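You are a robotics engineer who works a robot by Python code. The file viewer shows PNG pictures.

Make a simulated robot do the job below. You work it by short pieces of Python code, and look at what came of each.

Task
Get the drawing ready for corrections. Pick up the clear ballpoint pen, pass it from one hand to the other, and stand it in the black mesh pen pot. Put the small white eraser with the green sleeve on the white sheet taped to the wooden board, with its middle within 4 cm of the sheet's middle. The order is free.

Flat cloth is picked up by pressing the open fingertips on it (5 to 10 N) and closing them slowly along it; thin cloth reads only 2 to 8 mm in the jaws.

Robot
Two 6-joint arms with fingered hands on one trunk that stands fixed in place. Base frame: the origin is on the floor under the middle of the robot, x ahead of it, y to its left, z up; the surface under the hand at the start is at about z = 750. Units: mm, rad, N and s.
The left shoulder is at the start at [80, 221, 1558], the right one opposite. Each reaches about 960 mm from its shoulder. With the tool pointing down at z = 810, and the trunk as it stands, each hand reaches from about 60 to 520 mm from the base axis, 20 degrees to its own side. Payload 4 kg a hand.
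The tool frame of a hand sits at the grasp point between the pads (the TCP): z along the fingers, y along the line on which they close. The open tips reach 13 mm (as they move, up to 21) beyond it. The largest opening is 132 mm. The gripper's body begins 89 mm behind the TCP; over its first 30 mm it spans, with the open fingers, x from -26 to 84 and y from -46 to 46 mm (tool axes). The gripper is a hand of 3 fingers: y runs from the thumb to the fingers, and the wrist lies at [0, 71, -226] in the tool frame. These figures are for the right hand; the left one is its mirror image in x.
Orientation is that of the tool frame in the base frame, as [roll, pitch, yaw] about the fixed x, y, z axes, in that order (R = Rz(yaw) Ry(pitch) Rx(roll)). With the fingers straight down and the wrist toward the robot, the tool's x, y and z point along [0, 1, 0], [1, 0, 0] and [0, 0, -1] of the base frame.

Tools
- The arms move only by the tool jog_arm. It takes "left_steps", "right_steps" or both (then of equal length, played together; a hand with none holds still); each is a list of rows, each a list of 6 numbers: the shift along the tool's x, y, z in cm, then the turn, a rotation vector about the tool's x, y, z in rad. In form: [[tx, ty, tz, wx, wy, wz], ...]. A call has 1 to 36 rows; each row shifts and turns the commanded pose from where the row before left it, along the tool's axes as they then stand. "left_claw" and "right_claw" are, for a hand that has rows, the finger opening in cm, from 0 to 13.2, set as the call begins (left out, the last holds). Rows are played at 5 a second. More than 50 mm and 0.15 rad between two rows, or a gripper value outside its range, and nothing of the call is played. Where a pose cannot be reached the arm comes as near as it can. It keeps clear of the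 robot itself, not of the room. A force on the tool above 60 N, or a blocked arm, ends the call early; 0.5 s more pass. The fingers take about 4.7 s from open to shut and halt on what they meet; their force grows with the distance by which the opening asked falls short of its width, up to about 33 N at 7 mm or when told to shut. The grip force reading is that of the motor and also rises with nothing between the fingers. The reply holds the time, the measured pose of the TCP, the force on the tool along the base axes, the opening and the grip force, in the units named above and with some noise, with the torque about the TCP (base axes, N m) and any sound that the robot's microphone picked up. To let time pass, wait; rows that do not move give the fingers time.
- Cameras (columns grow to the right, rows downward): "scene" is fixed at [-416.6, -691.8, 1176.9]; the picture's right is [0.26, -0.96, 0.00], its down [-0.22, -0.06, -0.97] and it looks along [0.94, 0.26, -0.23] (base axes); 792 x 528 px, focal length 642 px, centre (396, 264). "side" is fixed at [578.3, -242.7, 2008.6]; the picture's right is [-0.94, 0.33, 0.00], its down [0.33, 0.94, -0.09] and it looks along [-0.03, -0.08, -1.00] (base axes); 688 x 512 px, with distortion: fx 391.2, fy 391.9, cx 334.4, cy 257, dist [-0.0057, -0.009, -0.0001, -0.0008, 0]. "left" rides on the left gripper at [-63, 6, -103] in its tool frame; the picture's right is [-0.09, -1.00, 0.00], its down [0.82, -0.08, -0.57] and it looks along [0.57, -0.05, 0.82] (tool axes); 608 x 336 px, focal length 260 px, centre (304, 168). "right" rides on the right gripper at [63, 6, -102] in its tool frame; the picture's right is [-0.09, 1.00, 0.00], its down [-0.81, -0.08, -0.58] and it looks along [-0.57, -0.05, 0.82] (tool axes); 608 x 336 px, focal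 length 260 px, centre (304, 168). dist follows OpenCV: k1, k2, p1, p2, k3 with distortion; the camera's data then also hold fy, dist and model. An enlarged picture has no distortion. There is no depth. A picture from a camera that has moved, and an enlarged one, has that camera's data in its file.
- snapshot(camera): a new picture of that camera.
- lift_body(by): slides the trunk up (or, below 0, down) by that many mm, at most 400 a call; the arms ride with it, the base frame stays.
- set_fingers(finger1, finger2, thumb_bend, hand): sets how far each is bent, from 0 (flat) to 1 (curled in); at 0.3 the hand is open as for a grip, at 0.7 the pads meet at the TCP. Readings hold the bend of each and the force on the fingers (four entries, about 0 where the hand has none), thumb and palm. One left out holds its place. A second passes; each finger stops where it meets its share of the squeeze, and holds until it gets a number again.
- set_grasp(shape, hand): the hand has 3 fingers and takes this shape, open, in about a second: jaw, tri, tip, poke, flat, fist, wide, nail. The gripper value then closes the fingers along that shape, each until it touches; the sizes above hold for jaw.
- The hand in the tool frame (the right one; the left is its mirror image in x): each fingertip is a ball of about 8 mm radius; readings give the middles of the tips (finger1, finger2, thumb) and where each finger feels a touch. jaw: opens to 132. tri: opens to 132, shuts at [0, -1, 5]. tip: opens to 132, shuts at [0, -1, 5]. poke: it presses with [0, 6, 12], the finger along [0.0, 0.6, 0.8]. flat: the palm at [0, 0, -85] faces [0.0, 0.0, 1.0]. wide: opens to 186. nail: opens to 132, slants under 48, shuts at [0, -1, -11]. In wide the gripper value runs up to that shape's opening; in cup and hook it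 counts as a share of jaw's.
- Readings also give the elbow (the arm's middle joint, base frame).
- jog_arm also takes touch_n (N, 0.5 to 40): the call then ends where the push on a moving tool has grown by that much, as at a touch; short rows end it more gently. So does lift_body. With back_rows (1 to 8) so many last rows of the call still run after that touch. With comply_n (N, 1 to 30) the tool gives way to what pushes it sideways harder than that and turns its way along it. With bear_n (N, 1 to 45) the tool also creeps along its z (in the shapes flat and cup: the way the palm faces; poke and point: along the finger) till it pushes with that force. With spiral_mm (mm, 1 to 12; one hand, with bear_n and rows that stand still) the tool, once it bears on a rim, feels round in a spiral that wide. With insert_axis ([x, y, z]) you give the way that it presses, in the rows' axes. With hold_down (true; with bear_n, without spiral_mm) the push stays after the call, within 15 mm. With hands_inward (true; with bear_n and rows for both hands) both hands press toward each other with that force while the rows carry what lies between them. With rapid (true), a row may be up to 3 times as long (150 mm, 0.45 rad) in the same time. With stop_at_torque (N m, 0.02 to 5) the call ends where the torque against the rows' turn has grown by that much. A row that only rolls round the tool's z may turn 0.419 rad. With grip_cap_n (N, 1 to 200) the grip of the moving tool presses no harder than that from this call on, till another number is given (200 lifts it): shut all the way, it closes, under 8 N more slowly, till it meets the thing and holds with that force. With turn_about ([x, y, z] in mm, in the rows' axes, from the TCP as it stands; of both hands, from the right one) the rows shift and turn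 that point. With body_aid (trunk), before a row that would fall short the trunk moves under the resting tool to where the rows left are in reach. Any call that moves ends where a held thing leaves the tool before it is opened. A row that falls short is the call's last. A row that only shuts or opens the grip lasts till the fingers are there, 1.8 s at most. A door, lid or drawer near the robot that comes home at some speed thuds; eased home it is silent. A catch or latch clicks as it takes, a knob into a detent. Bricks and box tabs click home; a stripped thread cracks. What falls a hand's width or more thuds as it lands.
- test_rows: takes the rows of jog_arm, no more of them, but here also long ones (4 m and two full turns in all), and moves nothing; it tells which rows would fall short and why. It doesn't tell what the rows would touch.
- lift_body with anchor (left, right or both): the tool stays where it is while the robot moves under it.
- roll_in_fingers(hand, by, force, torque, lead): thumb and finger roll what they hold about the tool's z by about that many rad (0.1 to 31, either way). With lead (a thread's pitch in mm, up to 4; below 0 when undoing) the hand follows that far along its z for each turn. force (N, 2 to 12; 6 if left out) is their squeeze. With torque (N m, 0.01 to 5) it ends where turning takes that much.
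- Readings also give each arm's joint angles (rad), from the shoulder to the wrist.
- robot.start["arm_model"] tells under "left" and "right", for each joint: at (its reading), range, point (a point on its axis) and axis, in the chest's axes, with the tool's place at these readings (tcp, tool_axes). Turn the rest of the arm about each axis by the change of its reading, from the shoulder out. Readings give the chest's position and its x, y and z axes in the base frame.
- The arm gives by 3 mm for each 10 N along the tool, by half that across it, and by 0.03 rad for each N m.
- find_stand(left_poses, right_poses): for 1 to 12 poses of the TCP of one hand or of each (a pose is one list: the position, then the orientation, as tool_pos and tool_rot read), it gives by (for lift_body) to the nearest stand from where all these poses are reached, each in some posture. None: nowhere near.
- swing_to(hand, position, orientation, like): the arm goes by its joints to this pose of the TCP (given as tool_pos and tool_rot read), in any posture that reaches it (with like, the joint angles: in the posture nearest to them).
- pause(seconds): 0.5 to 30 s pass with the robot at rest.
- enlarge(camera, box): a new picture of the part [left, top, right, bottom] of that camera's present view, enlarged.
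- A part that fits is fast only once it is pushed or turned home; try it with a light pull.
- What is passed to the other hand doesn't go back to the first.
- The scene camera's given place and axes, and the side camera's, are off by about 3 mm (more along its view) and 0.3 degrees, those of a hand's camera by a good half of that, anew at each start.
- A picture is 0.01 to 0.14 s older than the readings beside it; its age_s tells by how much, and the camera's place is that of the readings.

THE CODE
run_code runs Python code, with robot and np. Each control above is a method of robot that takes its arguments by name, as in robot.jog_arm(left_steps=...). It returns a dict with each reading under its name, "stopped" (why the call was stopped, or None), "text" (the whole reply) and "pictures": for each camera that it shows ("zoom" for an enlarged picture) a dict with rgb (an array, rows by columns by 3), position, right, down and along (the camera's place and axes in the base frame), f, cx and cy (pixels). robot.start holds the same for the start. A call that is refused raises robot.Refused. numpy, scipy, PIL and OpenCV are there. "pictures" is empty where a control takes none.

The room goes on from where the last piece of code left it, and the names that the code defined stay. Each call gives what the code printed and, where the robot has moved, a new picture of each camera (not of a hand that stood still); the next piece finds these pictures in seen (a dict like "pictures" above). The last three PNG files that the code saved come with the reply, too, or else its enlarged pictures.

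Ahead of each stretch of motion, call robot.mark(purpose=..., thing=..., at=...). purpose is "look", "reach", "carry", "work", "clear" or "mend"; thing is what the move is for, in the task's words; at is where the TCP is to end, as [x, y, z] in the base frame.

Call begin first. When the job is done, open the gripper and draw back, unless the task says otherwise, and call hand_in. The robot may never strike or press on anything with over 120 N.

Request:
begin()

```text
The code runs in /workdir/runs/start0.
time: 0.0
left_tool_pos: [600.0, 220.4, 942.7]
left_tool_rot: [-3.14, -0.004, 1.572]
left_ft_force: [0.1, -0.5, 0.4]
left_wrist_torque: [-0.03, 0.0, 0.04]
left_width: 131.9
left_finger_force: 0.0
left_shape: jaw
left_bend: [0.3, 0.3, 0.3]
left_finger forces: [0.0, 0.1, 0.0, 0.0, 0.0, 0.1]
left_fingertips: [[-12.1, 74.2, 4.4], [12.0, 74.0, 4.7], [-0.3, -75.0, 4.6]]
left_joint angles: [0.0, 0.684, 0.0, 0.635, 0.0, -2.016, 0.0]
left_elbow: [345.8, 218.9, 1290.6]
right_tool_pos: [214.5, -624.5, 942.7]
right_tool_rot: [-3.139, 0.001, 1.571]
right_ft_force: [-0.1, -0.5, -0.1]
right_wrist_torque: [0.01, 0.03, -0.02]
right_width: 132.0
right_finger_force: 0.1
right_shape: jaw
right_bend: [0.3, 0.3, 0.3]
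right_finger forces: [0.0, 0.1, 0.0, 0.0, 0.0, 0.1]
right_fingertips: [[12.6, 74.1, 4.7], [-12.1, 74.4, 5.6], [0.6, -75.5, 3.7]]
right_joint angles: [1.105, 0.19, 0.0, 1.408, -0.648, -1.885, -1.218]
right_elbow: [129.2, -315.8, 1196.2]
trunk travel left (down, up): [-811.0, 29.0]
chest position: [3.3, -1.0, 1558.1]
chest axes: [[1.0, 0.0, -0.0024], [0.0, 1.0, 0.0009], [0.0024, -0.0009, 1.0]]
at 0 s; pictures: scene, right, left, side
```

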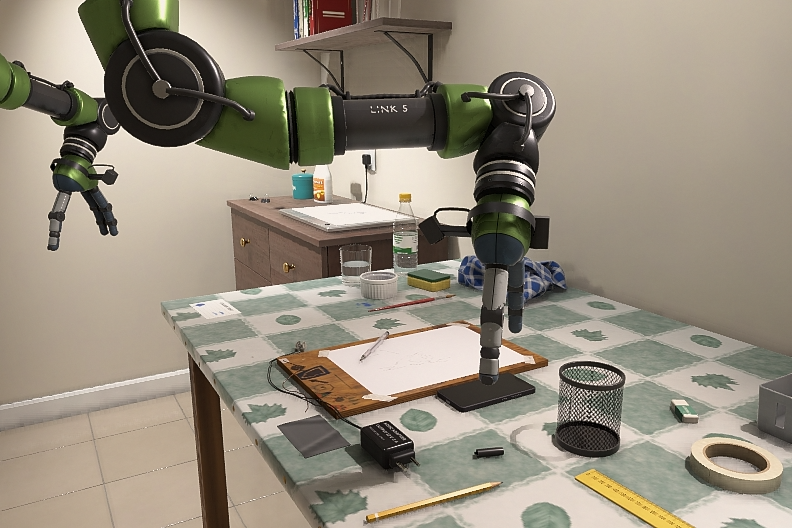

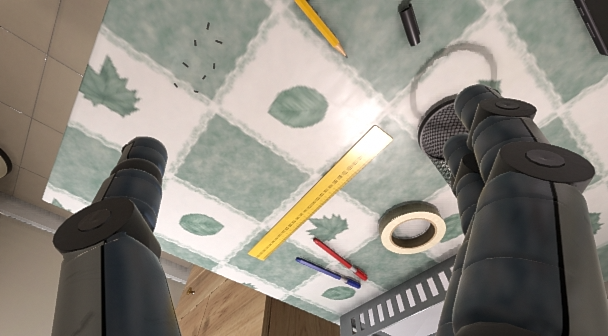

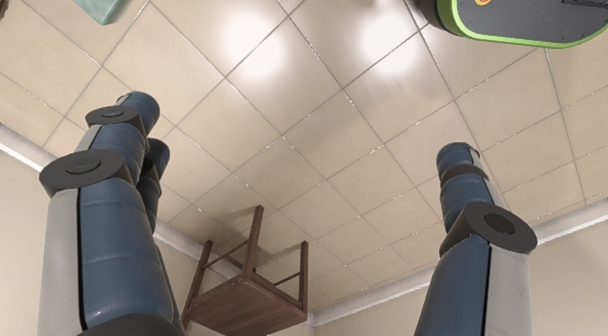

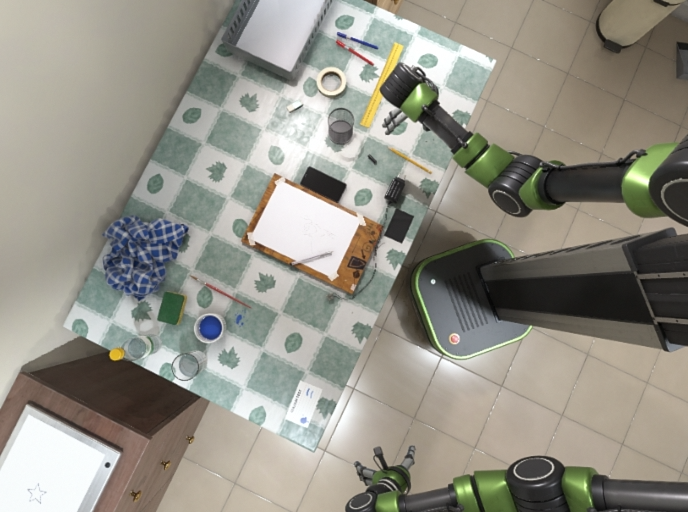

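```python
import json
from PIL import Image
s=robot.start
print(s.keys())
print(json.dumps(s['arm_model'],default=str))
for k,p in s['pictures'].items():
    print(k,{a:(b if a!='rgb' else b.shape) for a,b in p.items()})
z1=robot.enlarge(camera='side',box=[230,160,400,310])
z2=robot.enlarge(camera='scene',box=[330,315,430,381])
z3=robot.enlarge(camera='side',box=[270,80,370,160])
for z in (z1,z2,z3):
    print({a:(b if a!='rgb' else b.shape) for a,b in z['pictures']['zoom'].items()})
```

```text
dict_keys(['stopped', 'text', 'time', 'left_tool_pos', 'left_tool_rot', 'left_ft_force', 'left_wrist_torque', 'left_width', 'left_finger_force', 'left_shape', 'left_bend', 'left_finger forces', 'left_fingertips', 'left_joint angles', 'left_elbow', 'right_tool_pos', 'right_tool_rot', 'right_ft_force', 'right_wrist_torque', 'right_width', 'right_finger_force', 'right_shape', 'right_bend', 'right_finger forces', 'right_fingertips', 'right_joint angles', 'right_elbow', 'trunk travel left (down, up)', 'chest position', 'chest axes', 'pictures', 'arm_model'])
{"left": {"at": [0.0, 0.68365, 0.0, 0.63495, 0.00017, -2.01551, 0.00017], "range": [[-1.8675, 1.8675], [-1.15192, 2.16421], [0.0, 0.0], [0.03491, 2.56563], [-2.86234, 2.86234], [-2.00713, 2.00713], [-3.00197, 3.00197]], "point": [[76.0, 222.4, 103.7], [76.3, 222.3, 0.1], [147.5, 222.2, -86.9], [343.2, 222.1, -266.0], [439.8, 222.0, -329.8], [665.2, 222.0, -387.3], [620.4, 221.9, -441.1]], "axis": [[-0.0024, 0.0009, 1.0], [0.0, -1.0, 0.0009], [0.0, 0.0, 0.0], [0.0, -1.0, 0.0009], [-0.969, 0.0002, 0.2472], [0.0001, -1.0, 0.001], [0.64, 0.0008, 0.7684]], "slides": [false, false, false, false, false, false, false], "tcp": [595.3, 221.7, -613.2], "tool_axes": [[-0.0002, 1.0, -0.0009], [1.0, 0.0002, 0.0037], [0.0037, -0.0009, -1.0]]},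 "right": {"at": [1.1041, 0.18989, 0.0, 1.40778, -0.64664, -1.8853, -1.21894], "range": [[-1.8675, 1.8675], [-1.15192, 2.16421], [0.0, 0.0], [0.03491, 2.56563], [-2.86234, 2.86234], [-2.00713, 2.00713], [-3.00197, 3.00197]], "point": [[76.0, -219.3, 104.1], [76.3, -219.4, 0.5], [86.1, -238.4, -109.9], [125.7, -316.2, -360.4], [175.5, -414.8, -395.1], [280.1, -622.5, -388.4], [235.3, -622.5, -442.2]], "axis": [[0.0024, -0.0009, -1.0], [-0.8931, -0.4499, -0.0017], [0.0, 0.0, 0.0], [-0.8931, -0.4499, -0.0017], [0.4497, -0.8927, 0.0288], [-0.7215, -0.344, 0.6009], [-0.6398, -0.0006, -0.7685]], "slides": [false, false, false, false, false, false, false], "tcp": [210.3, -622.7, -614.3], "tool_axes": [[0.0001, 1.0, -0.0009], [1.0, -0.0001, 0.0038], [0.0038, -0.0009, -1.0]]}}
scene {'position': array([-416.6, -691.8, 1176.9]), 'right': array([ 0.2638, -0.9646,  0.    ]), 'down': array([-0.2243, -0.0614, -0.9726]), 'along': array([ 0.9381,  0.2566, -0.2326]), 'f': 642.1, 'cx': 396.0, 'cy': 264.0, 'age_s': 0.101, 'rgb': (528, 792, 3)}
right {'position': array([ 222.7, -563.4, 1044. ]), 'right': array([ 9.955e-01, -9.450e-02, -7.000e-04]), 'down': array([-0.077 , -0.8151,  0.5742]), 'along': array([-0.0549, -0.5716, -0.8188]), 'f': 259.7, 'cx': 304.0, 'cy': 168.0, 'age_s': 0.027, 'rgb': (336, 608, 3)}
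left {'position': array([ 606.6,  156. , 1044.6]), 'right': array([-9.956e-01, -9.370e-02, -1.000e-04]), 'down': array([-0.0768,  0.8141,  0.5757]), 'along': array([-0.0539,  0.5731, -0.8177]), 'f': 259.7, 'cx': 304.0, 'cy': 168.0, 'age_s': 0.02, 'rgb': (336, 608, 3)}
side {'position': array([ 578.3, -242.7, 2008.6]), 'right': array([-0.9434,  0.3316,  0.    ]), 'down': array([ 0.3304,  0.9399, -0.0861]), 'along': array([-0.0286, -0.0812, -0.9963]), 'f': 391.2, 'cx': 334.4, 'cy': 257.0, 'fy': 391.9, 'dist': array([-0.0057, -0.009 , -0.0001, -0.0008,  0.    ]), 'model': 'radial', 'age_s': 0.075, 'rgb': (512, 688, 3)}
{'position': array([ 578.3, -242.7, 2008.6]), 'right': array([-0.9434,  0.3316,  0.    ]), 'down': array([ 0.3304,  0.9399, -0.0861]), 'along': array([-0.0286, -0.0812, -0.9963]), 'f': 1330.4, 'cx': 409.7, 'cy': 329.6, 'age_s': 0.075, 'rgb': (510, 688, 3)}
{'position': array([-416.6, -691.8, 1176.9]), 'right': array([ 0.2638, -0.9646,  0.    ]), 'down': array([-0.2243, -0.0614, -0.9726]), 'along': array([ 0.9381,  0.2566, -0.2326]), 'f': 5085.4, 'cx': 522.7, 'cy': -401.3, 'age_s': 0.101, 'rgb': (528, 792, 3)}
{'position': array([ 578.3, -242.7, 2008.6]), 'right': array([-0.9434,  0.3316,  0.    ]), 'down': array([ 0.3304,  0.9399, -0.0861]), 'along': array([-0.0286, -0.0812, -0.9963]), 'f': 2489.1, 'cx': 435.2, 'cy': 1125.9, 'age_s': 0.075, 'rgb': (510, 688, 3)}
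at 0 s; pictures: 002_zoom.png, 003_zoom.png, 004_zoom.png
```

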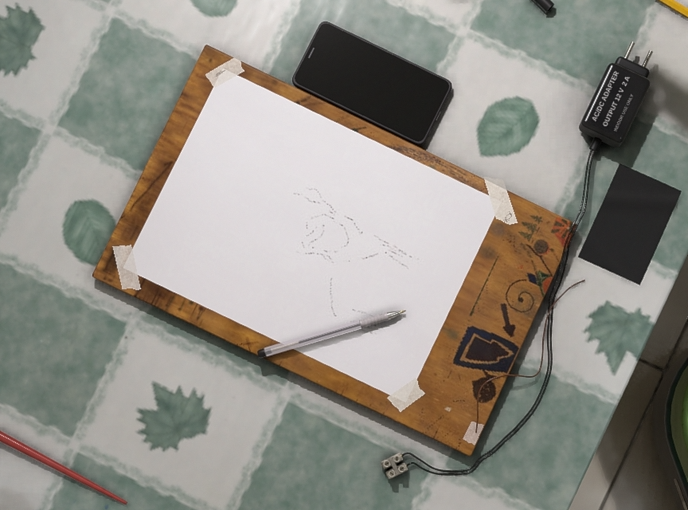

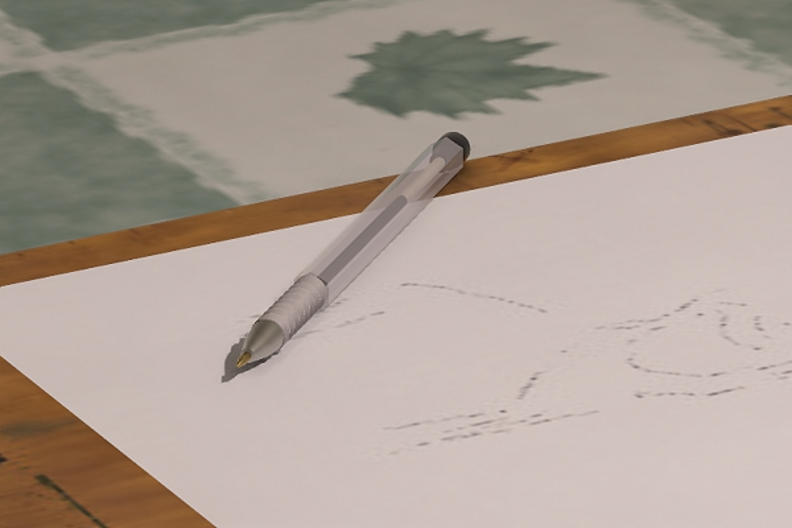

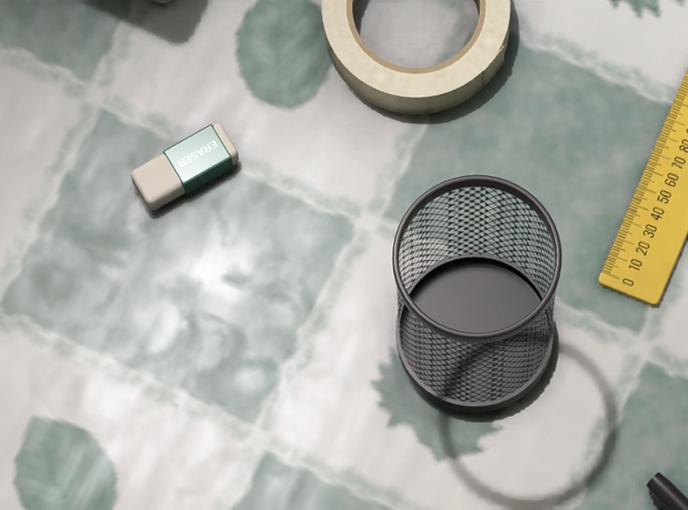

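```python
Z1,Z2,Z3=[z['pictures']['zoom'] for z in (z1,z2,z3)]
Z4=robot.enlarge(camera='side',box=[285,235,345,280])['pictures']['zoom']
Z5=robot.enlarge(camera='scene',box=[540,345,720,465])['pictures']['zoom']
Z6=robot.enlarge(camera='scene',box=[265,270,565,470])['pictures']['zoom']
```

```text
at 0 s; pictures: 005_zoom.png, 006_zoom.png, 007_zoom.png
```

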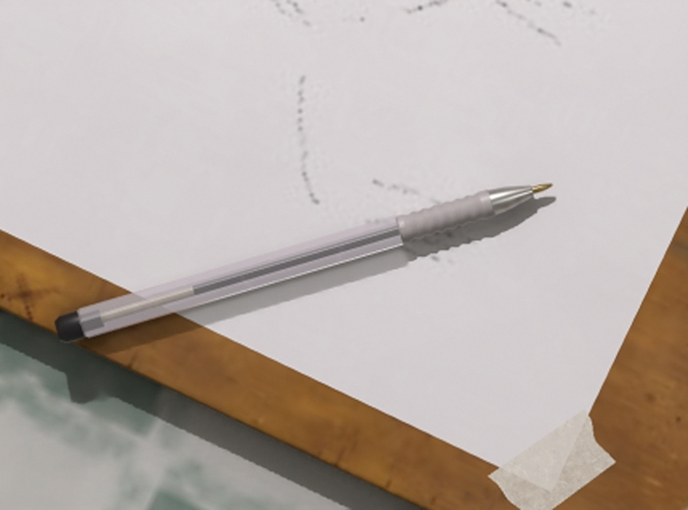

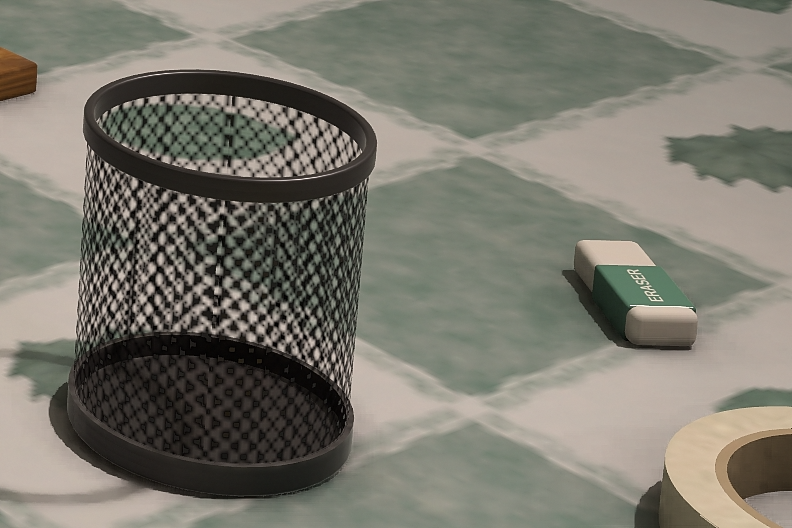

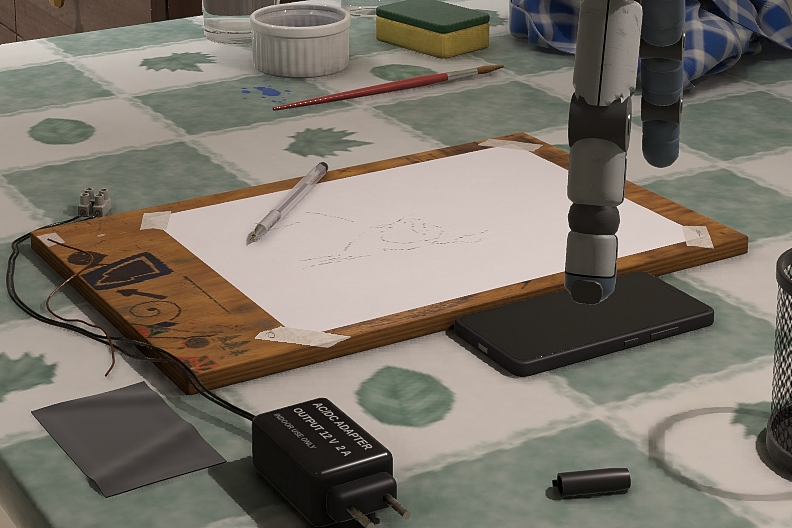

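```python
from scipy.spatial.transform import Rotation as Rot
import cv2
np.set_printoptions(precision=3,suppress=True,linewidth=160)
def ray(P,u,v):
    x=(u-P['cx'])/P['f']; y=(v-P['cy'])/P.get('fy',P['f'])
    d=np.array(P['along'])+x*np.array(P['right'])+y*np.array(P['down'])
    return np.array(P['position'],float),d/np.linalg.norm(d)
def onz(P,u,v,z):
    o,d=ray(P,u,v); return o+d*(z-o[2])/d[2]
def tri(*obs):
    A=np.zeros((3,3));b=np.zeros(3);rs=[]
    for P,u,v in obs:
        o,d=ray(P,u,v);M=np.eye(3)-np.outer(d,d);A+=M;b+=M@o;rs.append((o,M))
    p=np.linalg.solve(A,b)
    return p,[round(float(np.linalg.norm(M@(p-o))),1) for o,M in rs]
def proj(P,p):
    d=np.array(p)-P['position'];z=d@P['along']
    return np.array([P['cx']+P['f']*(d@P['right'])/z,P['cy']+P.get('fy',P['f'])*(d@P['down'])/z])
print('pen tip',tri((Z4,552,185),(Z2,238,366)))
print('pen end',tri((Z4,56,328),(Z2,457,143)))
print('grip end',tri((Z4,401,231),(Z2,312,290)))
print('grip front',tri((Z4,490,203),(Z2,268,335)))
print('board corners')
for a,b in [((206,44),(522,132)),((93,275),(522,132))]:
    print(tri((Z1,*a),(Z6,*b)))
print(tri((Z1,206,44),(Z6,748,237)))
print(tri((Z1,472,456),(Z6,31,234)))
print(tri((Z1,573,221),(Z6,187,376)))
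print('eraser')
print(tri((Z3,132,172),(Z5,636,241)),tri((Z3,149,204),(Z5,578,241)),tri((Z3,220,122),(Z5,696,310)),tri((Z3,237,153),(Z5,630,312)))
print('pot top',tri((Z3,477,256),(Z5,230,126)))
print('pot bottom',tri((Z3,476,335),(Z5,210,420)))
```

```text
pen tip (array([ 540.866, -364.539,  767.933]), [2.8, 2.8])
pen end (array([ 684.816, -372.034,  769.147]), [2.2, 2.2])
grip end (array([ 585.184, -366.592,  768.617]), [3.1, 3.1])
grip front (array([ 558.919, -365.421,  768.095]), [2.7, 2.7])
board corners
(array([ 616.388, -580.071,  853.066]), [55.8, 55.8])
(array([ 807.399, -493.999,  765.439]), [2.5, 2.5])
(array([ 635.783, -669.475,  765.143]), [2.3, 2.3])
(array([ 528.493, -216.655,  761.322]), [3.7, 3.7])
(array([ 362.649, -390.527,  763.122]), [0.3, 0.3])
eraser
(array([ 526.34 , -866.914,  766.251]), [2.6, 2.6]) (array([ 523.557, -848.54 ,  765.15 ]), [2.8, 2.8]) (array([ 474.641, -876.559,  767.753]), [2.6, 2.6]) (array([ 471.666, -857.795,  766.269]), [1.9, 1.9])
pot top (array([ 386.547, -729.785,  849.451]), [2.1, 2.1])
pot bottom (array([ 385.816, -729.774,  755.839]), [2.8, 2.8])
at 0 s; pictures: none, as the robot has not moved
```

```python
from scipy.optimize import least_squares
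AM=s['arm_model']
CH0=np.array(s['chest position']);CA=np.array(s['chest axes'])
def fk(hand,q,dz=0,pts=False):
    m=AM[hand];R=np.eye(3);t=np.zeros(3);P=[]
    for i in range(7):
        a=np.array(m['axis'][i]);p=np.array(m['point'][i])
        P.append(R@p+t)
        if np.linalg.norm(a)<0.5: continue
        Ri=Rot.from_rotvec(a/np.linalg.norm(a)*(q[i]-m['at'][i])).as_matrix()
        t=R@(p-Ri@p)+t;R=R@Ri
    tcp=R@np.array(m['tcp'])+t;Rt=R@np.array(m['tool_axes']).T
    C=CA.T;o=CH0+[0,0,dz]
    if pts: return C@tcp+o,C@Rt,np.array([C@x+o for x in P])
    return C@tcp+o,C@Rt
for h in ('left','right'):
    print(fk(h,s[h+'_joint angles'],pts=True))
IDX=[0,1,3,4,5,6]
def ik(hand,p,R,dz,q0):
    rg=np.array(AM[hand]['range'])[IDX]
    def full(x):
        q=np.zeros(7);q[IDX]=x;return q
    def f(x):
        a,B=fk(hand,full(x),dz)
        return np.r_[a-p,200*Rot.from_matrix(B@R.T).as_rotvec()]
    x0=np.clip(np.array(q0)[IDX],rg[:,0]+1e-3,rg[:,1]-1e-3)
    r=least_squares(f,x0,bounds=(rg[:,0],rg[:,1]),max_nfev=80)
    return full(r.x),np.linalg.norm(r.fun)
def rpy(R): return Rot.from_matrix(R).as_euler('xyz')
def RM(r): return Rot.from_euler('xyz',r).as_matrix()
def frame(y,z):
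    z=np.array(z,float);z/=np.linalg.norm(z);y=np.array(y,float);y-=z*(y@z);y/=np.linalg.norm(y)
    return np.c_[np.cross(y,z),y,z]
for gx in (570,590,610):
  for tilt in (0,10,20):
    t=np.radians(tilt)
    R=frame([0.052,1,0],[np.sin(t),-0.052*np.sin(t),-np.cos(t)])
    r=robot.find_stand(left_poses=[[gx,-366,765,*rpy(R)]])
    print(gx,tilt,r['text'])
```

```text
(array([597.25 , 221.277, 943.899]), array([[-0.   ,  1.   ,  0.001],
       [ 1.   ,  0.   ,  0.   ],
       [ 0.   ,  0.001, -1.   ]]), array([[  79.549,  221.307, 1661.818],
       [  79.6  ,  221.3  , 1558.217],
       [ 150.622,  221.278, 1471.071],
       [ 345.955,  221.339, 1291.569],
       [ 442.427,  221.297, 1227.576],
       [ 667.713,  221.349, 1169.625],
       [ 622.779,  221.308, 1115.937]]))
(array([ 211.568, -623.659,  942.928]), array([[ 0.002,  1.   ,  0.   ],
       [ 1.   , -0.002, -0.002],
       [-0.002,  0.   , -1.   ]]), array([[  79.55 , -220.394, 1661.82 ],
       [  79.601, -220.4  , 1558.219],
       [  89.125, -239.321, 1447.781],
       [ 128.066, -316.955, 1197.126],
       [ 177.699, -415.579, 1162.254],
       [ 282.127, -623.377, 1168.593],
       [ 237.147, -623.355, 1114.943]]))
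570 0 by: None
570 10 by: None
570 20 by: -500.0
590 0 by: None
590 10 by: None
590 20 by: -500.0
610 0 by: None
610 10 by: None
610 20 by: None
at 0 s; pictures: scene, side
```

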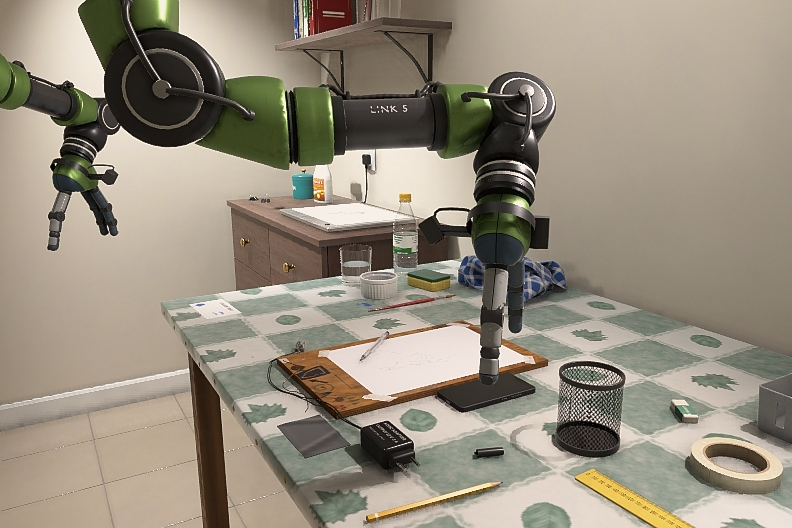

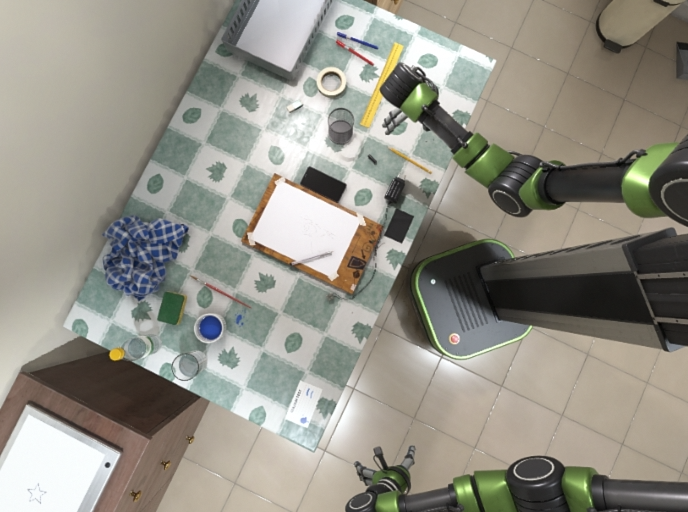

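```python
import time
SD=s['pictures']['side']
def undist(u,v):
    K=np.array([[SD['f'],0,SD['cx']],[0,SD['fy'],SD['cy']],[0,0,1]])
    return cv2.undistortPoints(np.array([[[u,v]]],float),K,SD['dist'],P=K)[0,0]
for n,uv in dict(c1=(316,450),c2=(495,62),c3=(65,325),edge=(410,250),tape=(331,80),tray=(290,78),adapter=(395,190)).items():
    print(n,onz(SD,*undist(*uv),750))
def Rpen(tx,ty):
    return frame([0.052,1,0],[np.tan(np.radians(tx)),-np.tan(np.radians(ty)),-1])
for gx in (580,):
  for tx,ty in [(0,0),(4,4),(0,10),(6,6),(0,15),(8,8),(15,0),(10,10),(0,20),(0,25),(15,15),(30,0)]:
    R=Rpen(tx,ty);p=np.array([gx,-366,765.])
    w=p+R@[0,71,-226]
    r=robot.find_stand(left_poses=[[*p,*rpy(R)]])
    q,e=ik('left',p,R,-500,[-0.8,1.2,0,0.6,0,-1,2.5])
    print(gx,tx,ty,r['text'],'d',np.hypot(*(w[:2]-[79.6,221.3])).round(),q,round(e,1))
```

```text
c1 [794.833 202.018 750.   ]
c2 [-191.591 -789.438  750.   ]
c3 [1425.797 -425.098  750.   ]
edge [ 303.818 -285.55   750.   ]
tape [ 354.84  -912.027  750.   ]
tray [ 482.732 -964.419  750.   ]
adapter [ 281.625 -487.041  750.   ]
580 0 0 by: None d 722.0 [-0.798  1.376  0.     0.211  0.55  -1.124  2.193] 2.6
580 4 4 by: None d 700.0 [-0.798  1.156  0.     0.65   0.523 -1.238  2.26 ] 0.0
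580 0 10 by: None d 695.0 [-0.759  1.12   0.     0.695  0.66  -1.233  2.24 ] 0.0
580 6 6 by: None d 689.0 [-0.798  1.095  0.     0.764  0.523 -1.243  2.259] 0.0
580 0 15 by: -600.0 d 683.0 [-0.74   1.05   0.     0.807  0.732 -1.221  2.226] 0.0
580 8 8 by: -500.0 d 679.0 [-0.798  1.044  0.     0.855  0.526 -1.238  2.251] 0.0
580 15 0 by: -600.0 d 682.0 [-0.859  1.064  0.     0.836  0.314 -1.243  2.285] 0.0
580 10 10 by: -500.0 d 669.0 [-0.798  1.     0.     0.932  0.531 -1.227  2.237] 0.0
580 0 20 by: -600.0 d 672.0 [-0.722  0.991  0.     0.89   0.808 -1.196  2.2  ] 0.0
580 0 25 by: -600.0 d 661.0 [-0.704  0.939  0.     0.953  0.891 -1.165  2.164] 0.0
580 15 15 by: -600.0 d 646.0 [-0.797  0.905  0.     1.081  0.55  -1.183  2.185] 0.0
580 30 0 by: -600.0 d 647.0 [-0.924  0.91   0.     1.077  0.111 -1.169  2.257] 0.0
at 0 s; pictures: scene, side
```

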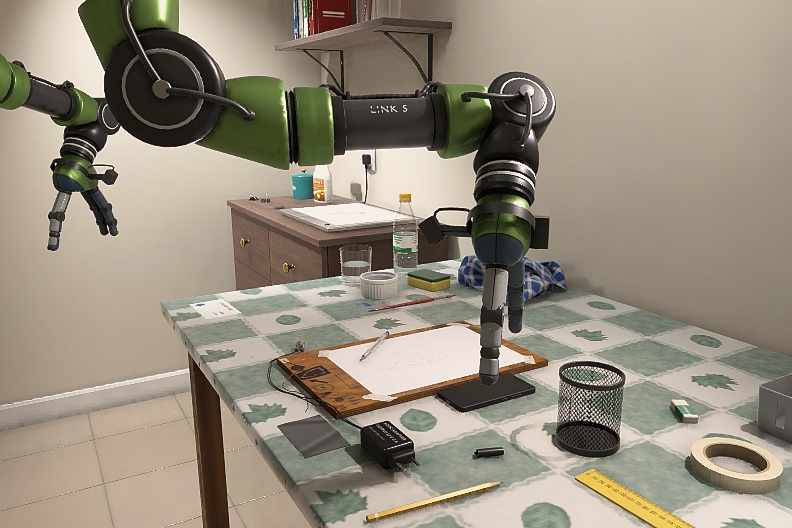

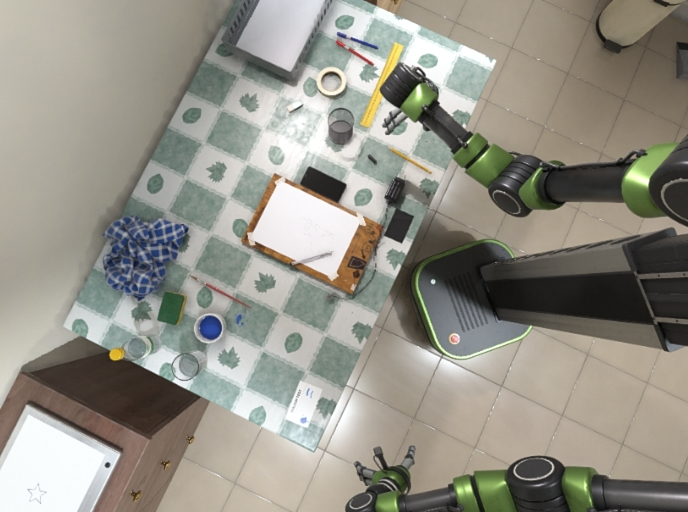

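```python
from scipy.interpolate import CubicSpline, PchipInterpolator
from scipy.spatial.transform import Slerp
cs=[onz(Z1,u,v,763) for u,v in [(226,66),(505,197),(407,402),(124,271)]]
print(np.array(cs),np.mean(cs,0),[np.linalg.norm(cs[i]-cs[i-1]).round() for i in range(4)])
cs2=[onz(Z6,u,v,763) for u,v in [(157,216),(512,145),(706,238),(290,338)]]
print(np.array(cs2),np.mean(cs2,0))
ST=dict(s)
def upd(r,show=True,hands=('left','right')):
    ST.update({k:v for k,v in r.items() if k!='pictures'})
    if show:
        print('t',r.get('time'),'stopped',r.get('stopped'),'chest',r.get('chest position'))
        for h in hands:
            print(h,{k[len(h)+1:]:v for k,v in r.items() if k.startswith(h+'_')})
        print({k:v for k,v in r.items() if not k.startswith(('left_','right_','chest','trunk')) and k not in('pictures','text','time','stopped')})
    return r
def pose(h): return np.array(ST[h+'_tool_pos'],float),RM(ST[h+'_tool_rot'])
def dznow(): return ST['chest position'][2]-CH0[2]
def path(way,n=None,vmax=42,wmax=0.125,ramp=0.25):
    P=np.array([w[0] for w in way],float);Rs=Rot.from_matrix([w[1] for w in way])
    seg=[max(np.linalg.norm(P[i+1]-P[i])/vmax,(Rs[i+1]*Rs[i].inv()).magnitude()/wmax,1e-3) for i in range(len(P)-1)]
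    T=np.r_[0,np.cumsum(seg)]
    if n is None: n=max(2,int(np.ceil(T[-1]/(1-ramp))))
    tt=(np.arange(n)+.5)/n;v=np.minimum(1,np.minimum(tt,1-tt)/ramp);u=np.minimum(np.cumsum(v)/v.sum()*T[-1],T[-1])
    f=PchipInterpolator(T,P);sl=Slerp(T,Rs)
    return [(f(x),sl(x).as_matrix()) for x in u]
def rows(p0,poses):
    out=[];p,R=p0
    for q,Q in poses:
        out.append([*map(float,R.T@(q-p)/10),*map(float,Rot.from_matrix(R.T@Q).as_rotvec())]);p,R=q,Q
    return out
def check(h,poses,dz=None,q0=None,every=3):
    dz=dznow() if dz is None else dz
    q=np.array(ST[h+'_joint angles'] if q0 is None else q0)
    for i,(p,R) in enumerate(poses):
        q,e=ik(h,p,R,dz,q);pts=fk(h,q,dz,True)[2]
        if i%every==0 or i==len(poses)-1 or e>1: print(h,i,np.round(p),'q',q[IDX].round(2),'err',round(e,1),'elb',pts[3].round(),'wr',pts[5].round())
    return q
ER=np.array([499,-862,759.]);ea=np.radians(10.4)
el=np.array([np.cos(ea),np.sin(ea),0]);ey=np.array([-np.sin(ea),np.cos(ea),0])
Re=frame(ey,np.tan(np.radians(4))*el-np.tan(np.radians(3))*ey+[0,0,-1])
Rp=Rpen(3,5)
pr=path([pose('right'),([440,-812,943],Re)],n=19)
pl=path([pose('left'),([590,-110,943],Rp)],n=19)
qr=check('right',pr);ql=check('left',pl)
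for dz in(-130,-260,-390):
    qr=check('right',pr[-1:],dz,qr);ql=check('left',pl[-1:],dz,ql)
qr=check('right',path([pr[-1],(ER+[0,0,80],Re),(ER+[0,0,8],Re)]),-390,qr)
print(robot.test_rows(left_steps=rows(pose('left'),pl),right_steps=rows(pose('right'),pr))['text'])
```

```text
[[ 624.346 -641.111  763.   ]
 [ 415.482 -433.283  763.   ]
 [ 567.468 -280.932  763.   ]
 [ 778.397 -485.932  763.   ]] [ 596.423 -460.315  763.   ] [np.float64(219.0), np.float64(295.0), np.float64(215.0), np.float64(294.0)]
[[ 577.445 -289.175  763.   ]
 [ 784.457 -492.79   763.   ]
 [ 634.581 -645.363  763.   ]
 [ 422.032 -429.989  763.   ]] [ 604.629 -464.329  763.   ]
right 0 [ 216. -626.  943.] q [ 1.1   0.2   1.39 -0.65 -1.88 -1.22] err 0.0 elb [ 131. -320. 1198.] wr [ 287. -625. 1168.]
right 3 [ 241. -647.  943.] q [ 1.06  0.24  1.34 -0.68 -1.76 -1.33] err 0.0 elb [ 142. -331. 1203.] wr [ 310. -629. 1168.]
right 6 [ 288. -685.  943.] q [ 1.01  0.33  1.22 -0.7  -1.52 -1.54] err 0.0 elb [ 163. -352. 1215.] wr [ 344. -641. 1168.]
right 9 [ 335. -725.  943.] q [ 0.99  0.42  1.07 -0.68 -1.25 -1.76] err 0.0 elb [ 183. -377. 1231.] wr [ 370. -659. 1167.]
right 12 [ 383. -764.  943.] q [ 0.98  0.55  0.86 -0.62 -0.95 -2.02] err 0.0 elb [ 206. -410. 1258.] wr [ 389. -686. 1166.]
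right 15 [ 425. -800.  943.] q [ 0.99  0.75  0.49 -0.52 -0.61 -2.27] err 0.0 elb [ 234. -459. 1311.] wr [ 404. -720. 1165.]
right 17 [ 438. -811.  943.] q [ 1.    0.89  0.21 -0.56 -0.43 -2.28] err 3.4 elb [ 251. -486. 1353.] wr [ 407. -729. 1165.]
right 18 [ 440. -812.  943.] q [ 1.    0.89  0.21 -0.54 -0.42 -2.3 ] err 4.6 elb [ 250. -486. 1353.] wr [ 406. -729. 1165.]
left 0 [600. 218. 943.] q [-0.01  0.71  0.58  0.01 -1.99  0.02] err 0.0 elb [ 352.  220. 1298.] wr [ 671.  218. 1168.]
left 3 [599. 181. 943.] q [-0.04  0.7   0.6   0.16 -1.99  0.23] err 0.0 elb [ 350.  210. 1296.] wr [ 669.  196. 1168.]
left 6 [597. 113. 943.] q [-0.12  0.66  0.67  0.43 -1.91  0.62] err 0.0 elb [ 338.  191. 1286.] wr [ 659.  154. 1167.]
left 9 [595.  44. 943.] q [-0.2   0.61  0.75  0.63 -1.74  0.98] err 0.0 elb [ 321.  172. 1273.] wr [ 641.  107. 1166.]
left 12 [593. -26. 943.] q [-0.3   0.56  0.83  0.76 -1.5   1.31] err 0.0 elb [ 302.  152. 1262.] wr [ 617.   55. 1164.]
left 15 [591. -88. 943.] q [-0.41  0.54  0.86  0.79 -1.23  1.59] err 0.0 elb [ 288.  132. 1257.] wr [ 592.    1. 1162.]
left 18 [ 590. -110.  943.] q [-0.45  0.55  0.85  0.78 -1.13  1.7 ] err 0.0 elb [ 284.  123. 1257.] wr [ 582.  -20. 1161.]
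right 0 [ 440. -812.  943.] q [ 1.    0.68  1.   -0.26 -0.98 -2.66] err 0.0 elb [ 224. -444. 1162.] wr [ 410. -734. 1164.]
left 0 [ 590. -110.  943.] q [-0.45  0.51  1.29  0.7  -1.43  1.98] err 0.0 elb [ 274.  128. 1119.] wr [ 582.  -20. 1161.]
right 0 [ 440. -812.  943.] q [ 1.    0.76  1.26 -0.22 -1.29 -2.74] err 0.0 elb [ 234. -460. 1052.] wr [ 410. -734. 1164.]
left 0 [ 590. -110.  943.] q [-0.45  0.61  1.51  0.69 -1.68  2.18] err 0.0 elb [ 302.  114. 1013.] wr [ 582.  -20. 1161.]
right 0 [ 440. -812.  943.] q [ 1.    0.93  1.33 -0.21 -1.54 -2.8 ] err 0.0 elb [ 254. -492.  974.] wr [ 410. -734. 1164.]
left 0 [ 590. -110.  943.] q [-0.45  0.81  1.59  0.73 -1.89  2.36] err 0.0 elb [348.  93. 936.] wr [ 582.  -20. 1161.]
right 0 [ 448. -819.  935.] q [ 0.99  0.94  1.28 -0.22 -1.5  -2.79] err 0.0 elb [ 257. -494.  979.] wr [ 418. -741. 1157.]
right 3 [ 499. -862.  848.] q [ 0.97  1.05  0.79 -0.26 -1.13 -2.67] err 0.0 elb [ 275. -504. 1015.] wr [ 468. -783. 1069.]
right 6 [ 499. -862.  767.] q [ 0.97  1.03  0.59 -0.3  -0.92 -2.6 ] err 0.0 elb [ 274. -501. 1008.] wr [ 469. -784.  988.]
right hand would fall short: row 18 (row 18: the arm is stretched; short by 4.0 mm and 0.017 rad; the last pose is in reach with the trunk moved by -150.0 mm; with body_aid the robot looks for a place from which the rows are in reach)
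left fingertips at the last pose, as now bent (base frame): [[605.0, -37.0, 934.0], [581.0, -36.0, 933.0], [584.0, -185.0, 947.0]]
right fingertips at the last pose, as now bent (base frame): [[415.0, -741.0, 933.0], [438.0, -736.0, 935.0], [453.0, -885.0, 943.0]]
at 0 s; pictures: scene, side
```

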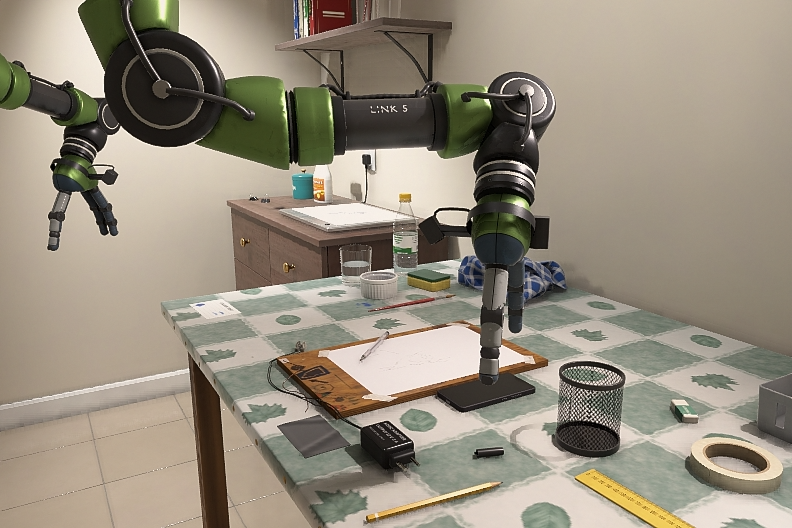

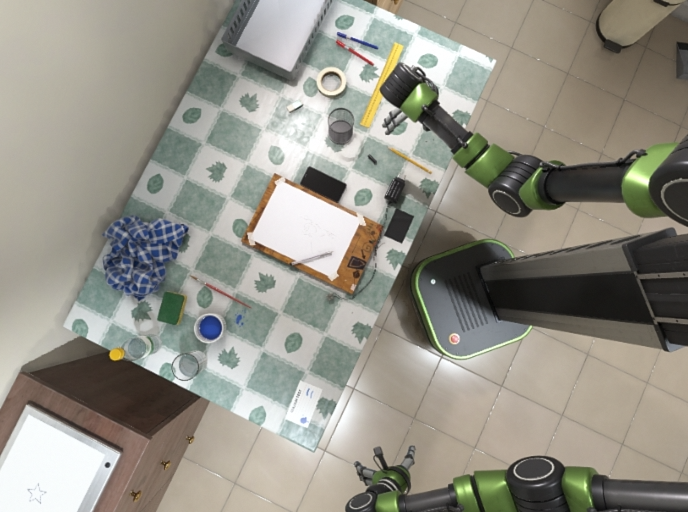

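```python
robot.mark(purpose='reach',thing='small white eraser with the green sleeve',at=[499,-862,768])
upd(robot.set_grasp(shape='nail',hand='left'),hands=('left',))
pr=path([pose('right'),([415,-792,943],Re)],n=19)
pl=path([pose('left'),([590,-125,935],Rp)],n=19)
rl,rr=rows(pose('left'),pl),rows(pose('right'),pr)
t=robot.test_rows(left_steps=rl,right_steps=rr)['text'];print(t)
if 'fall short' not in t:
    r=upd(robot.jog_arm(left_steps=rl,right_steps=rr,left_claw=2.4,right_claw=3.6))
    if r['stopped'] is None:
        r=upd(robot.lift_body(by=-390,anchor='both'))
```

```text
t 0.9 stopped None chest [3.3, -1.0, 1558.1]
left {'tool_pos': [600.3, 220.2, 942.8], 'tool_rot': [-3.14, -0.004, 1.572], 'ft_force': [-0.5, -0.1, 0.1], 'wrist_torque': [0.03, 0.01, 0.05], 'width': 131.9, 'finger_force': 0.0, 'shape': 'nail', 'bend': [0.3, 0.3, 0.3], 'finger forces': [0.0, 0.0, 0.0, 0.0, 0.0, 0.0], 'fingertips': [[-12.1, 74.2, 4.4], [12.0, 74.0, 4.7], [-0.3, -75.0, 4.6]], 'joint angles': [0.0, 0.686, 0.0, 0.63, 0.0, -2.014, 0.002], 'elbow': [346.9, 224.1, 1292.4]}
{}
every row is in reach
left fingertips at the last pose, as now bent (base frame): [[604.0, -52.0, 926.0], [580.0, -50.0, 925.0], [583.0, -199.0, 940.0]]
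right fingertips at the last pose, as now bent (base frame): [[390.0, -720.0, 933.0], [414.0, -716.0, 935.0], [428.0, -864.0, 943.0]]
t 6.1 stopped None chest [3.8, -4.0, 1558.2]
left {'tool_pos': [586.7, -122.6, 937.0], 'tool_rot': [-3.052, 0.061, 3.09], 'ft_force': [-0.9, -0.2, 0.3], 'wrist_torque': [-0.03, 0.0, -0.01], 'width': 24.0, 'finger_force': 0.0, 'shape': 'nail', 'bend': [0.68, 0.68, 0.48], 'finger forces': [0.0, 0.0, 0.1, 0.1, 0.0, 0.0], 'fingertips': [[-12.3, 19.7, -11.5], [12.5, 20.3, -11.1], [0.9, -20.7, -12.5]], 'joint angles': [-0.469, 0.543, 0.0, 0.845, 0.785, -1.103, 1.696], 'elbow': [282.8, 118.7, 1259.6]}
right {'tool_pos': [414.9, -790.3, 942.3], 'tool_rot': [-3.091, 0.07, -2.96], 'ft_force': [0.6, 1.0, -0.2], 'wrist_torque': [-0.01, 0.01, -0.02], 'width': 35.6, 'finger_force': 0.1, 'shape': 'jaw', 'bend': [0.59, 0.59, 0.59], 'finger forces': [0.0, 0.0, 0.1, 0.2, 0.0, 0.1], 'fingertips': [[11.7, 26.2, 5.8], [-12.1, 25.8, 6.0], [-0.4, -27.4, 4.4]], 'joint angles': [1.018, 0.621, 0.0, 0.737, -0.333, -0.653, -2.548], 'elbow': [210.4, -432.2, 1275.8]}
{"left joints allow a turn about the tool's z of": [0.524, -0.873], "right joints allow a turn about the tool's z of": [0.524, -0.175]}
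t 12.3 stopped None chest [2.8, -3.5, 1170.4]
left {'tool_pos': [587.4, -124.4, 938.4], 'tool_rot': [-3.052, 0.061, 3.09], 'ft_force': [-0.1, -0.4, 0.0], 'wrist_torque': [0.0, -0.05, 0.01], 'width': 24.0, 'finger_force': 0.1, 'shape': 'nail', 'bend': [0.68, 0.68, 0.48], 'finger forces': [0.1, 0.1, 0.0, 0.0, 0.0, 0.1], 'fingertips': [[-12.3, 19.7, -11.5], [12.5, 20.3, -11.1], [0.9, -20.7, -12.5]], 'joint angles': [-0.469, 0.796, 0.0, 1.595, 0.719, -1.866, 2.368], 'elbow': [342.0, 87.1, 936.5]}
right {'tool_pos': [415.5, -790.6, 942.9], 'tool_rot': [-3.091, 0.07, -2.96], 'ft_force': [-0.4, -0.1, 0.6], 'wrist_torque': [0.01, 0.03, 0.0], 'width': 35.6, 'finger_force': 0.1, 'shape': 'jaw', 'bend': [0.59, 0.59, 0.59], 'finger forces': [0.1, 0.0, 0.0, 0.0, 0.1, 0.0], 'fingertips': [[11.7, 26.2, 5.8], [-12.1, 25.8, 6.0], [-0.4, -27.4, 4.4]], 'joint angles': [1.018, 0.85, 0.0, 1.511, -0.201, -1.628, -2.829], 'elbow': [241.1, -481.8, 953.4]}
{}
at 12 s; pictures: scene, right, left, side
```

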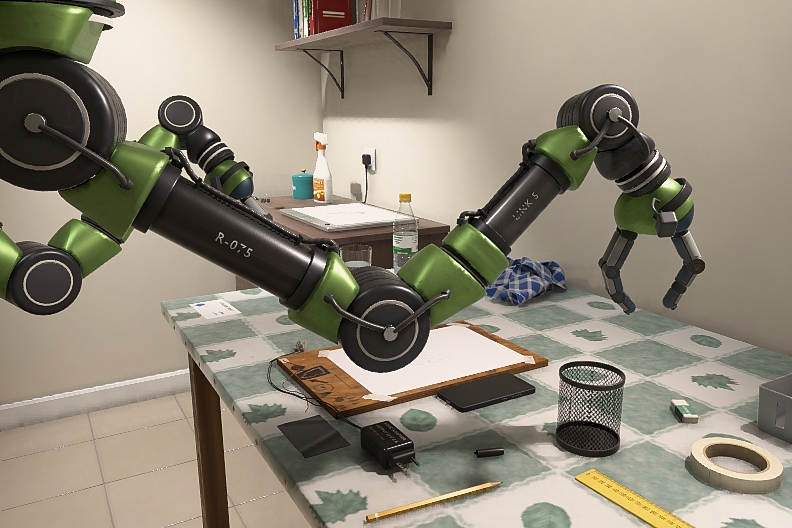

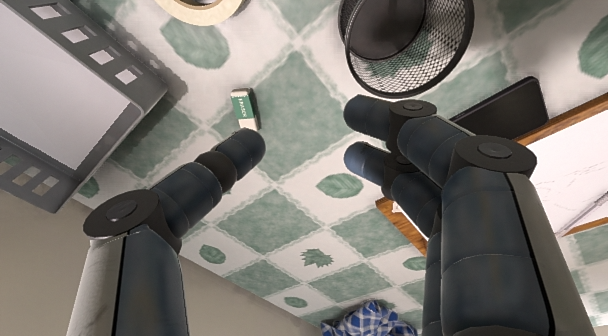

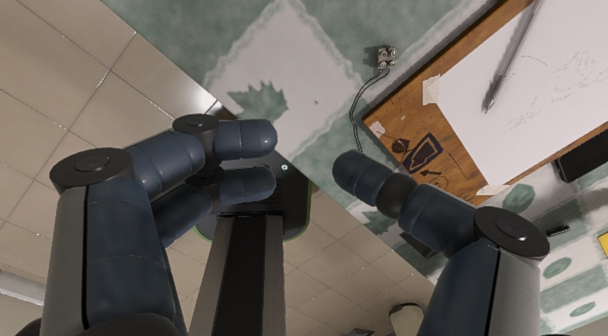

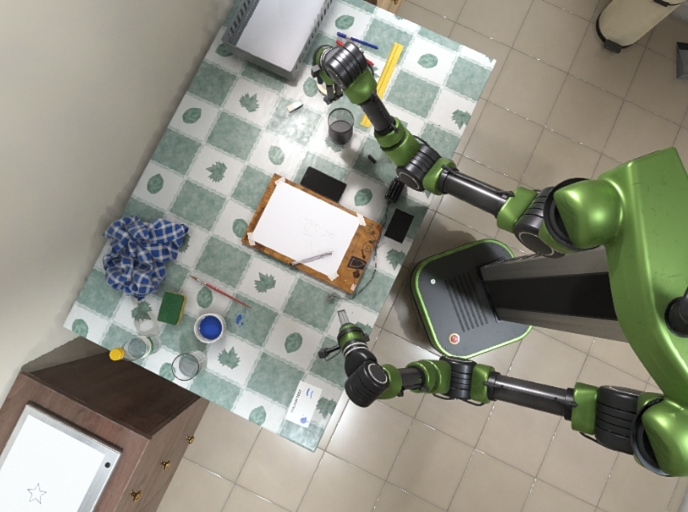

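```python
S1=dict(seen)
def zoom(cam,box): return robot.enlarge(camera=cam,box=box)['pictures']['zoom']
A1=zoom('right',[190,75,310,141])
A2=zoom('left',[150,90,450,256])
A3=zoom('scene',[570,200,750,320])
print(proj(A1,[499,-862,764]))
```

```text
[275.554 201.651]
at 12 s; pictures: 038_zoom.png, 039_zoom.png, 040_zoom.png
```

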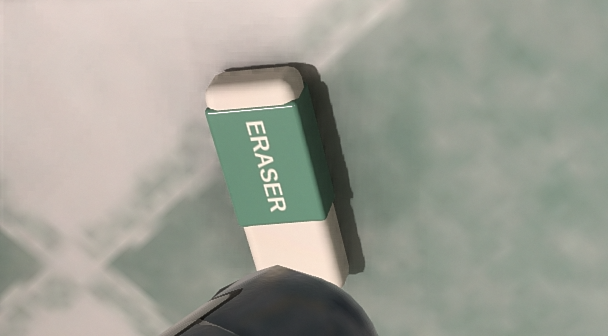

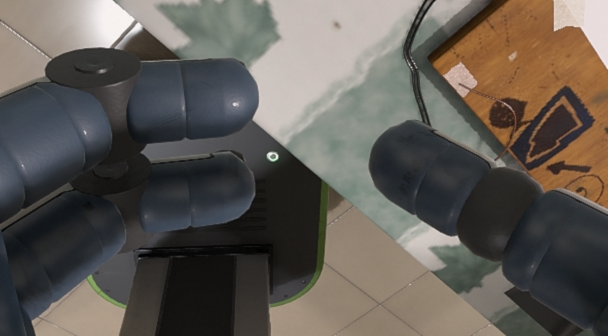

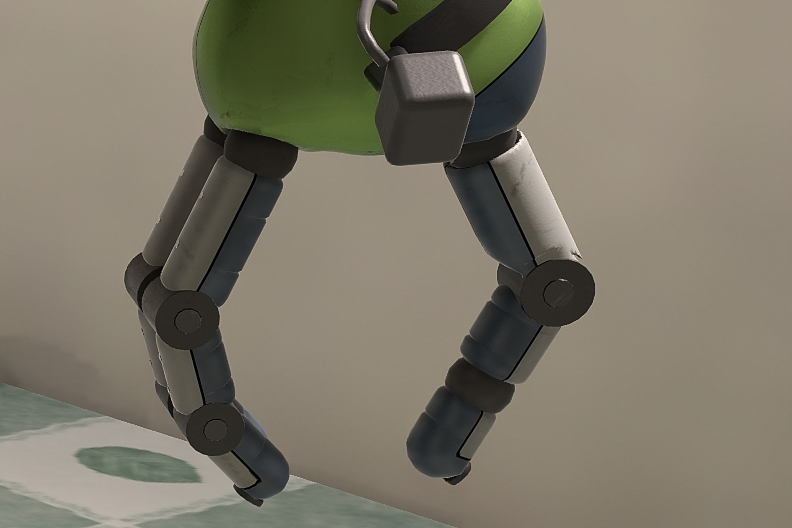

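```python
for a,b,c in [((208,110),(212,125),(695,307)),((294,102),(229,155),(632,307)),((325,219),(182,181),(595,266)),((244,227),(164,151),(654,265))]:
    print(tri((A1,*a),(Z3,*b),(Z5,*c)),tri((A1,*a),(Z5,*c))[0],onz(A1,*a,763))
print(onz(A1,340,282,763),onz(A1,255,84,762))
```

```text
(array([ 478.032, -876.439,  766.408]), [1.8, 2.2, 3.4]) [ 475.162 -876.493  769.23 ] [ 478.089 -876.175  763.   ]
(array([ 474.702, -857.789,  765.707]), [2.3, 1.7, 3.2]) [ 471.39  -857.584  768.721] [ 474.102 -856.601  763.   ]
(array([ 502.578, -851.547,  766.26 ]), [1.9, 1.0, 2.2]) [ 499.577 -851.181  768.714] [ 502.878 -850.682  763.   ]
(array([ 506.294, -870.005,  767.071]), [1.5, 1.3, 2.1]) [ 503.429 -869.728  769.517] [ 507.202 -870.24   763.   ]
[ 519.966 -847.595  763.   ] [ 471.235 -865.352  762.   ]
at 12 s; pictures: none, as the robot has not moved
```

```python
ea=np.radians(11.8)
el=np.array([np.cos(ea),np.sin(ea),0]);ey=np.array([-np.sin(ea),np.cos(ea),0])
Re=frame(ey,np.tan(np.radians(4))*el-np.tan(np.radians(1.5))*ey+[0,0,-1])
pr=path([pose('right'),([488,-853,872],Re),([498,-861.5,808],Re)],vmax=30)
q=check('right',pr,every=2);check('right',[(np.array([498,-861.5,764]),Re)],q0=q)
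rr=rows(pose('right'),pr)
t=robot.test_rows(right_steps=rr+rows(pr[-1],[(np.array([498,-861.5,764]),Re)]))['text'];print(t)
if 'fall short' not in t:
    r=upd(robot.jog_arm(right_steps=rr),hands=('right',))
    B1=zoom('right',[200,50,440,183]);B2=zoom('scene',[635,360,735,427])
```

```text
right 0 [ 421. -795.  941.] q [ 1.01  0.87  1.45 -0.2  -1.59 -2.82] err 0.0 elb [ 244. -484.  957.] wr [ 391. -718. 1162.]
right 2 [ 456. -826.  918.] q [ 0.99  0.95  1.2  -0.21 -1.44 -2.78] err 0.0 elb [ 258. -494.  983.] wr [ 426. -751. 1141.]
right 4 [ 484. -850.  882.] q [ 0.98  1.03  0.94 -0.21 -1.27 -2.74] err 0.0 elb [ 269. -503. 1009.] wr [ 453. -777. 1105.]
right 6 [ 496. -860.  834.] q [ 0.97  1.05  0.74 -0.23 -1.1  -2.7 ] err 0.0 elb [ 273. -506. 1018.] wr [ 465. -788. 1057.]
right 8 [ 498. -862.  808.] q [ 0.97  1.05  0.66 -0.24 -1.03 -2.67] err 0.0 elb [ 274. -506. 1018.] wr [ 467. -790. 1031.]
right 0 [ 498. -862.  764.] q [ 0.97  1.06  0.52 -0.27 -0.9  -2.63] err 0.0 elb [ 274. -507. 1022.] wr [ 467. -790.  987.]
every row is in reach
right fingertips at the last pose, as now bent (base frame): [[481.0, -839.0, 756.0], [505.0, -834.0, 758.0], [503.0, -888.0, 760.0]]
t 14.7 stopped None chest [2.9, -3.6, 1170.4]
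right {'tool_pos': [498.3, -862.0, 807.8], 'tool_rot': [-3.12, 0.069, -2.935], 'ft_force': [1.0, 0.1, -0.7], 'wrist_torque': [-0.02, 0.02, -0.01], 'width': 35.2, 'finger_force': 0.1, 'shape': 'jaw', 'bend': [0.59, 0.59, 0.59], 'finger forces': [0.0, 0.0, 0.0, 0.0, 0.0, 0.1], 'fingertips': [[11.7, 26.2, 5.8], [-12.1, 25.8, 6.0], [-0.4, -27.4, 4.4]], 'joint angles': [0.976, 1.037, 0.0, 0.71, -0.234, -1.056, -2.686], 'elbow': [272.7, -503.0, 1010.2]}
{"right joints allow a turn about the tool's z of": [0.524, -0.175]}
at 15 s; pictures: scene, right, side, 043_zoom.png, 044_zoom.png
```

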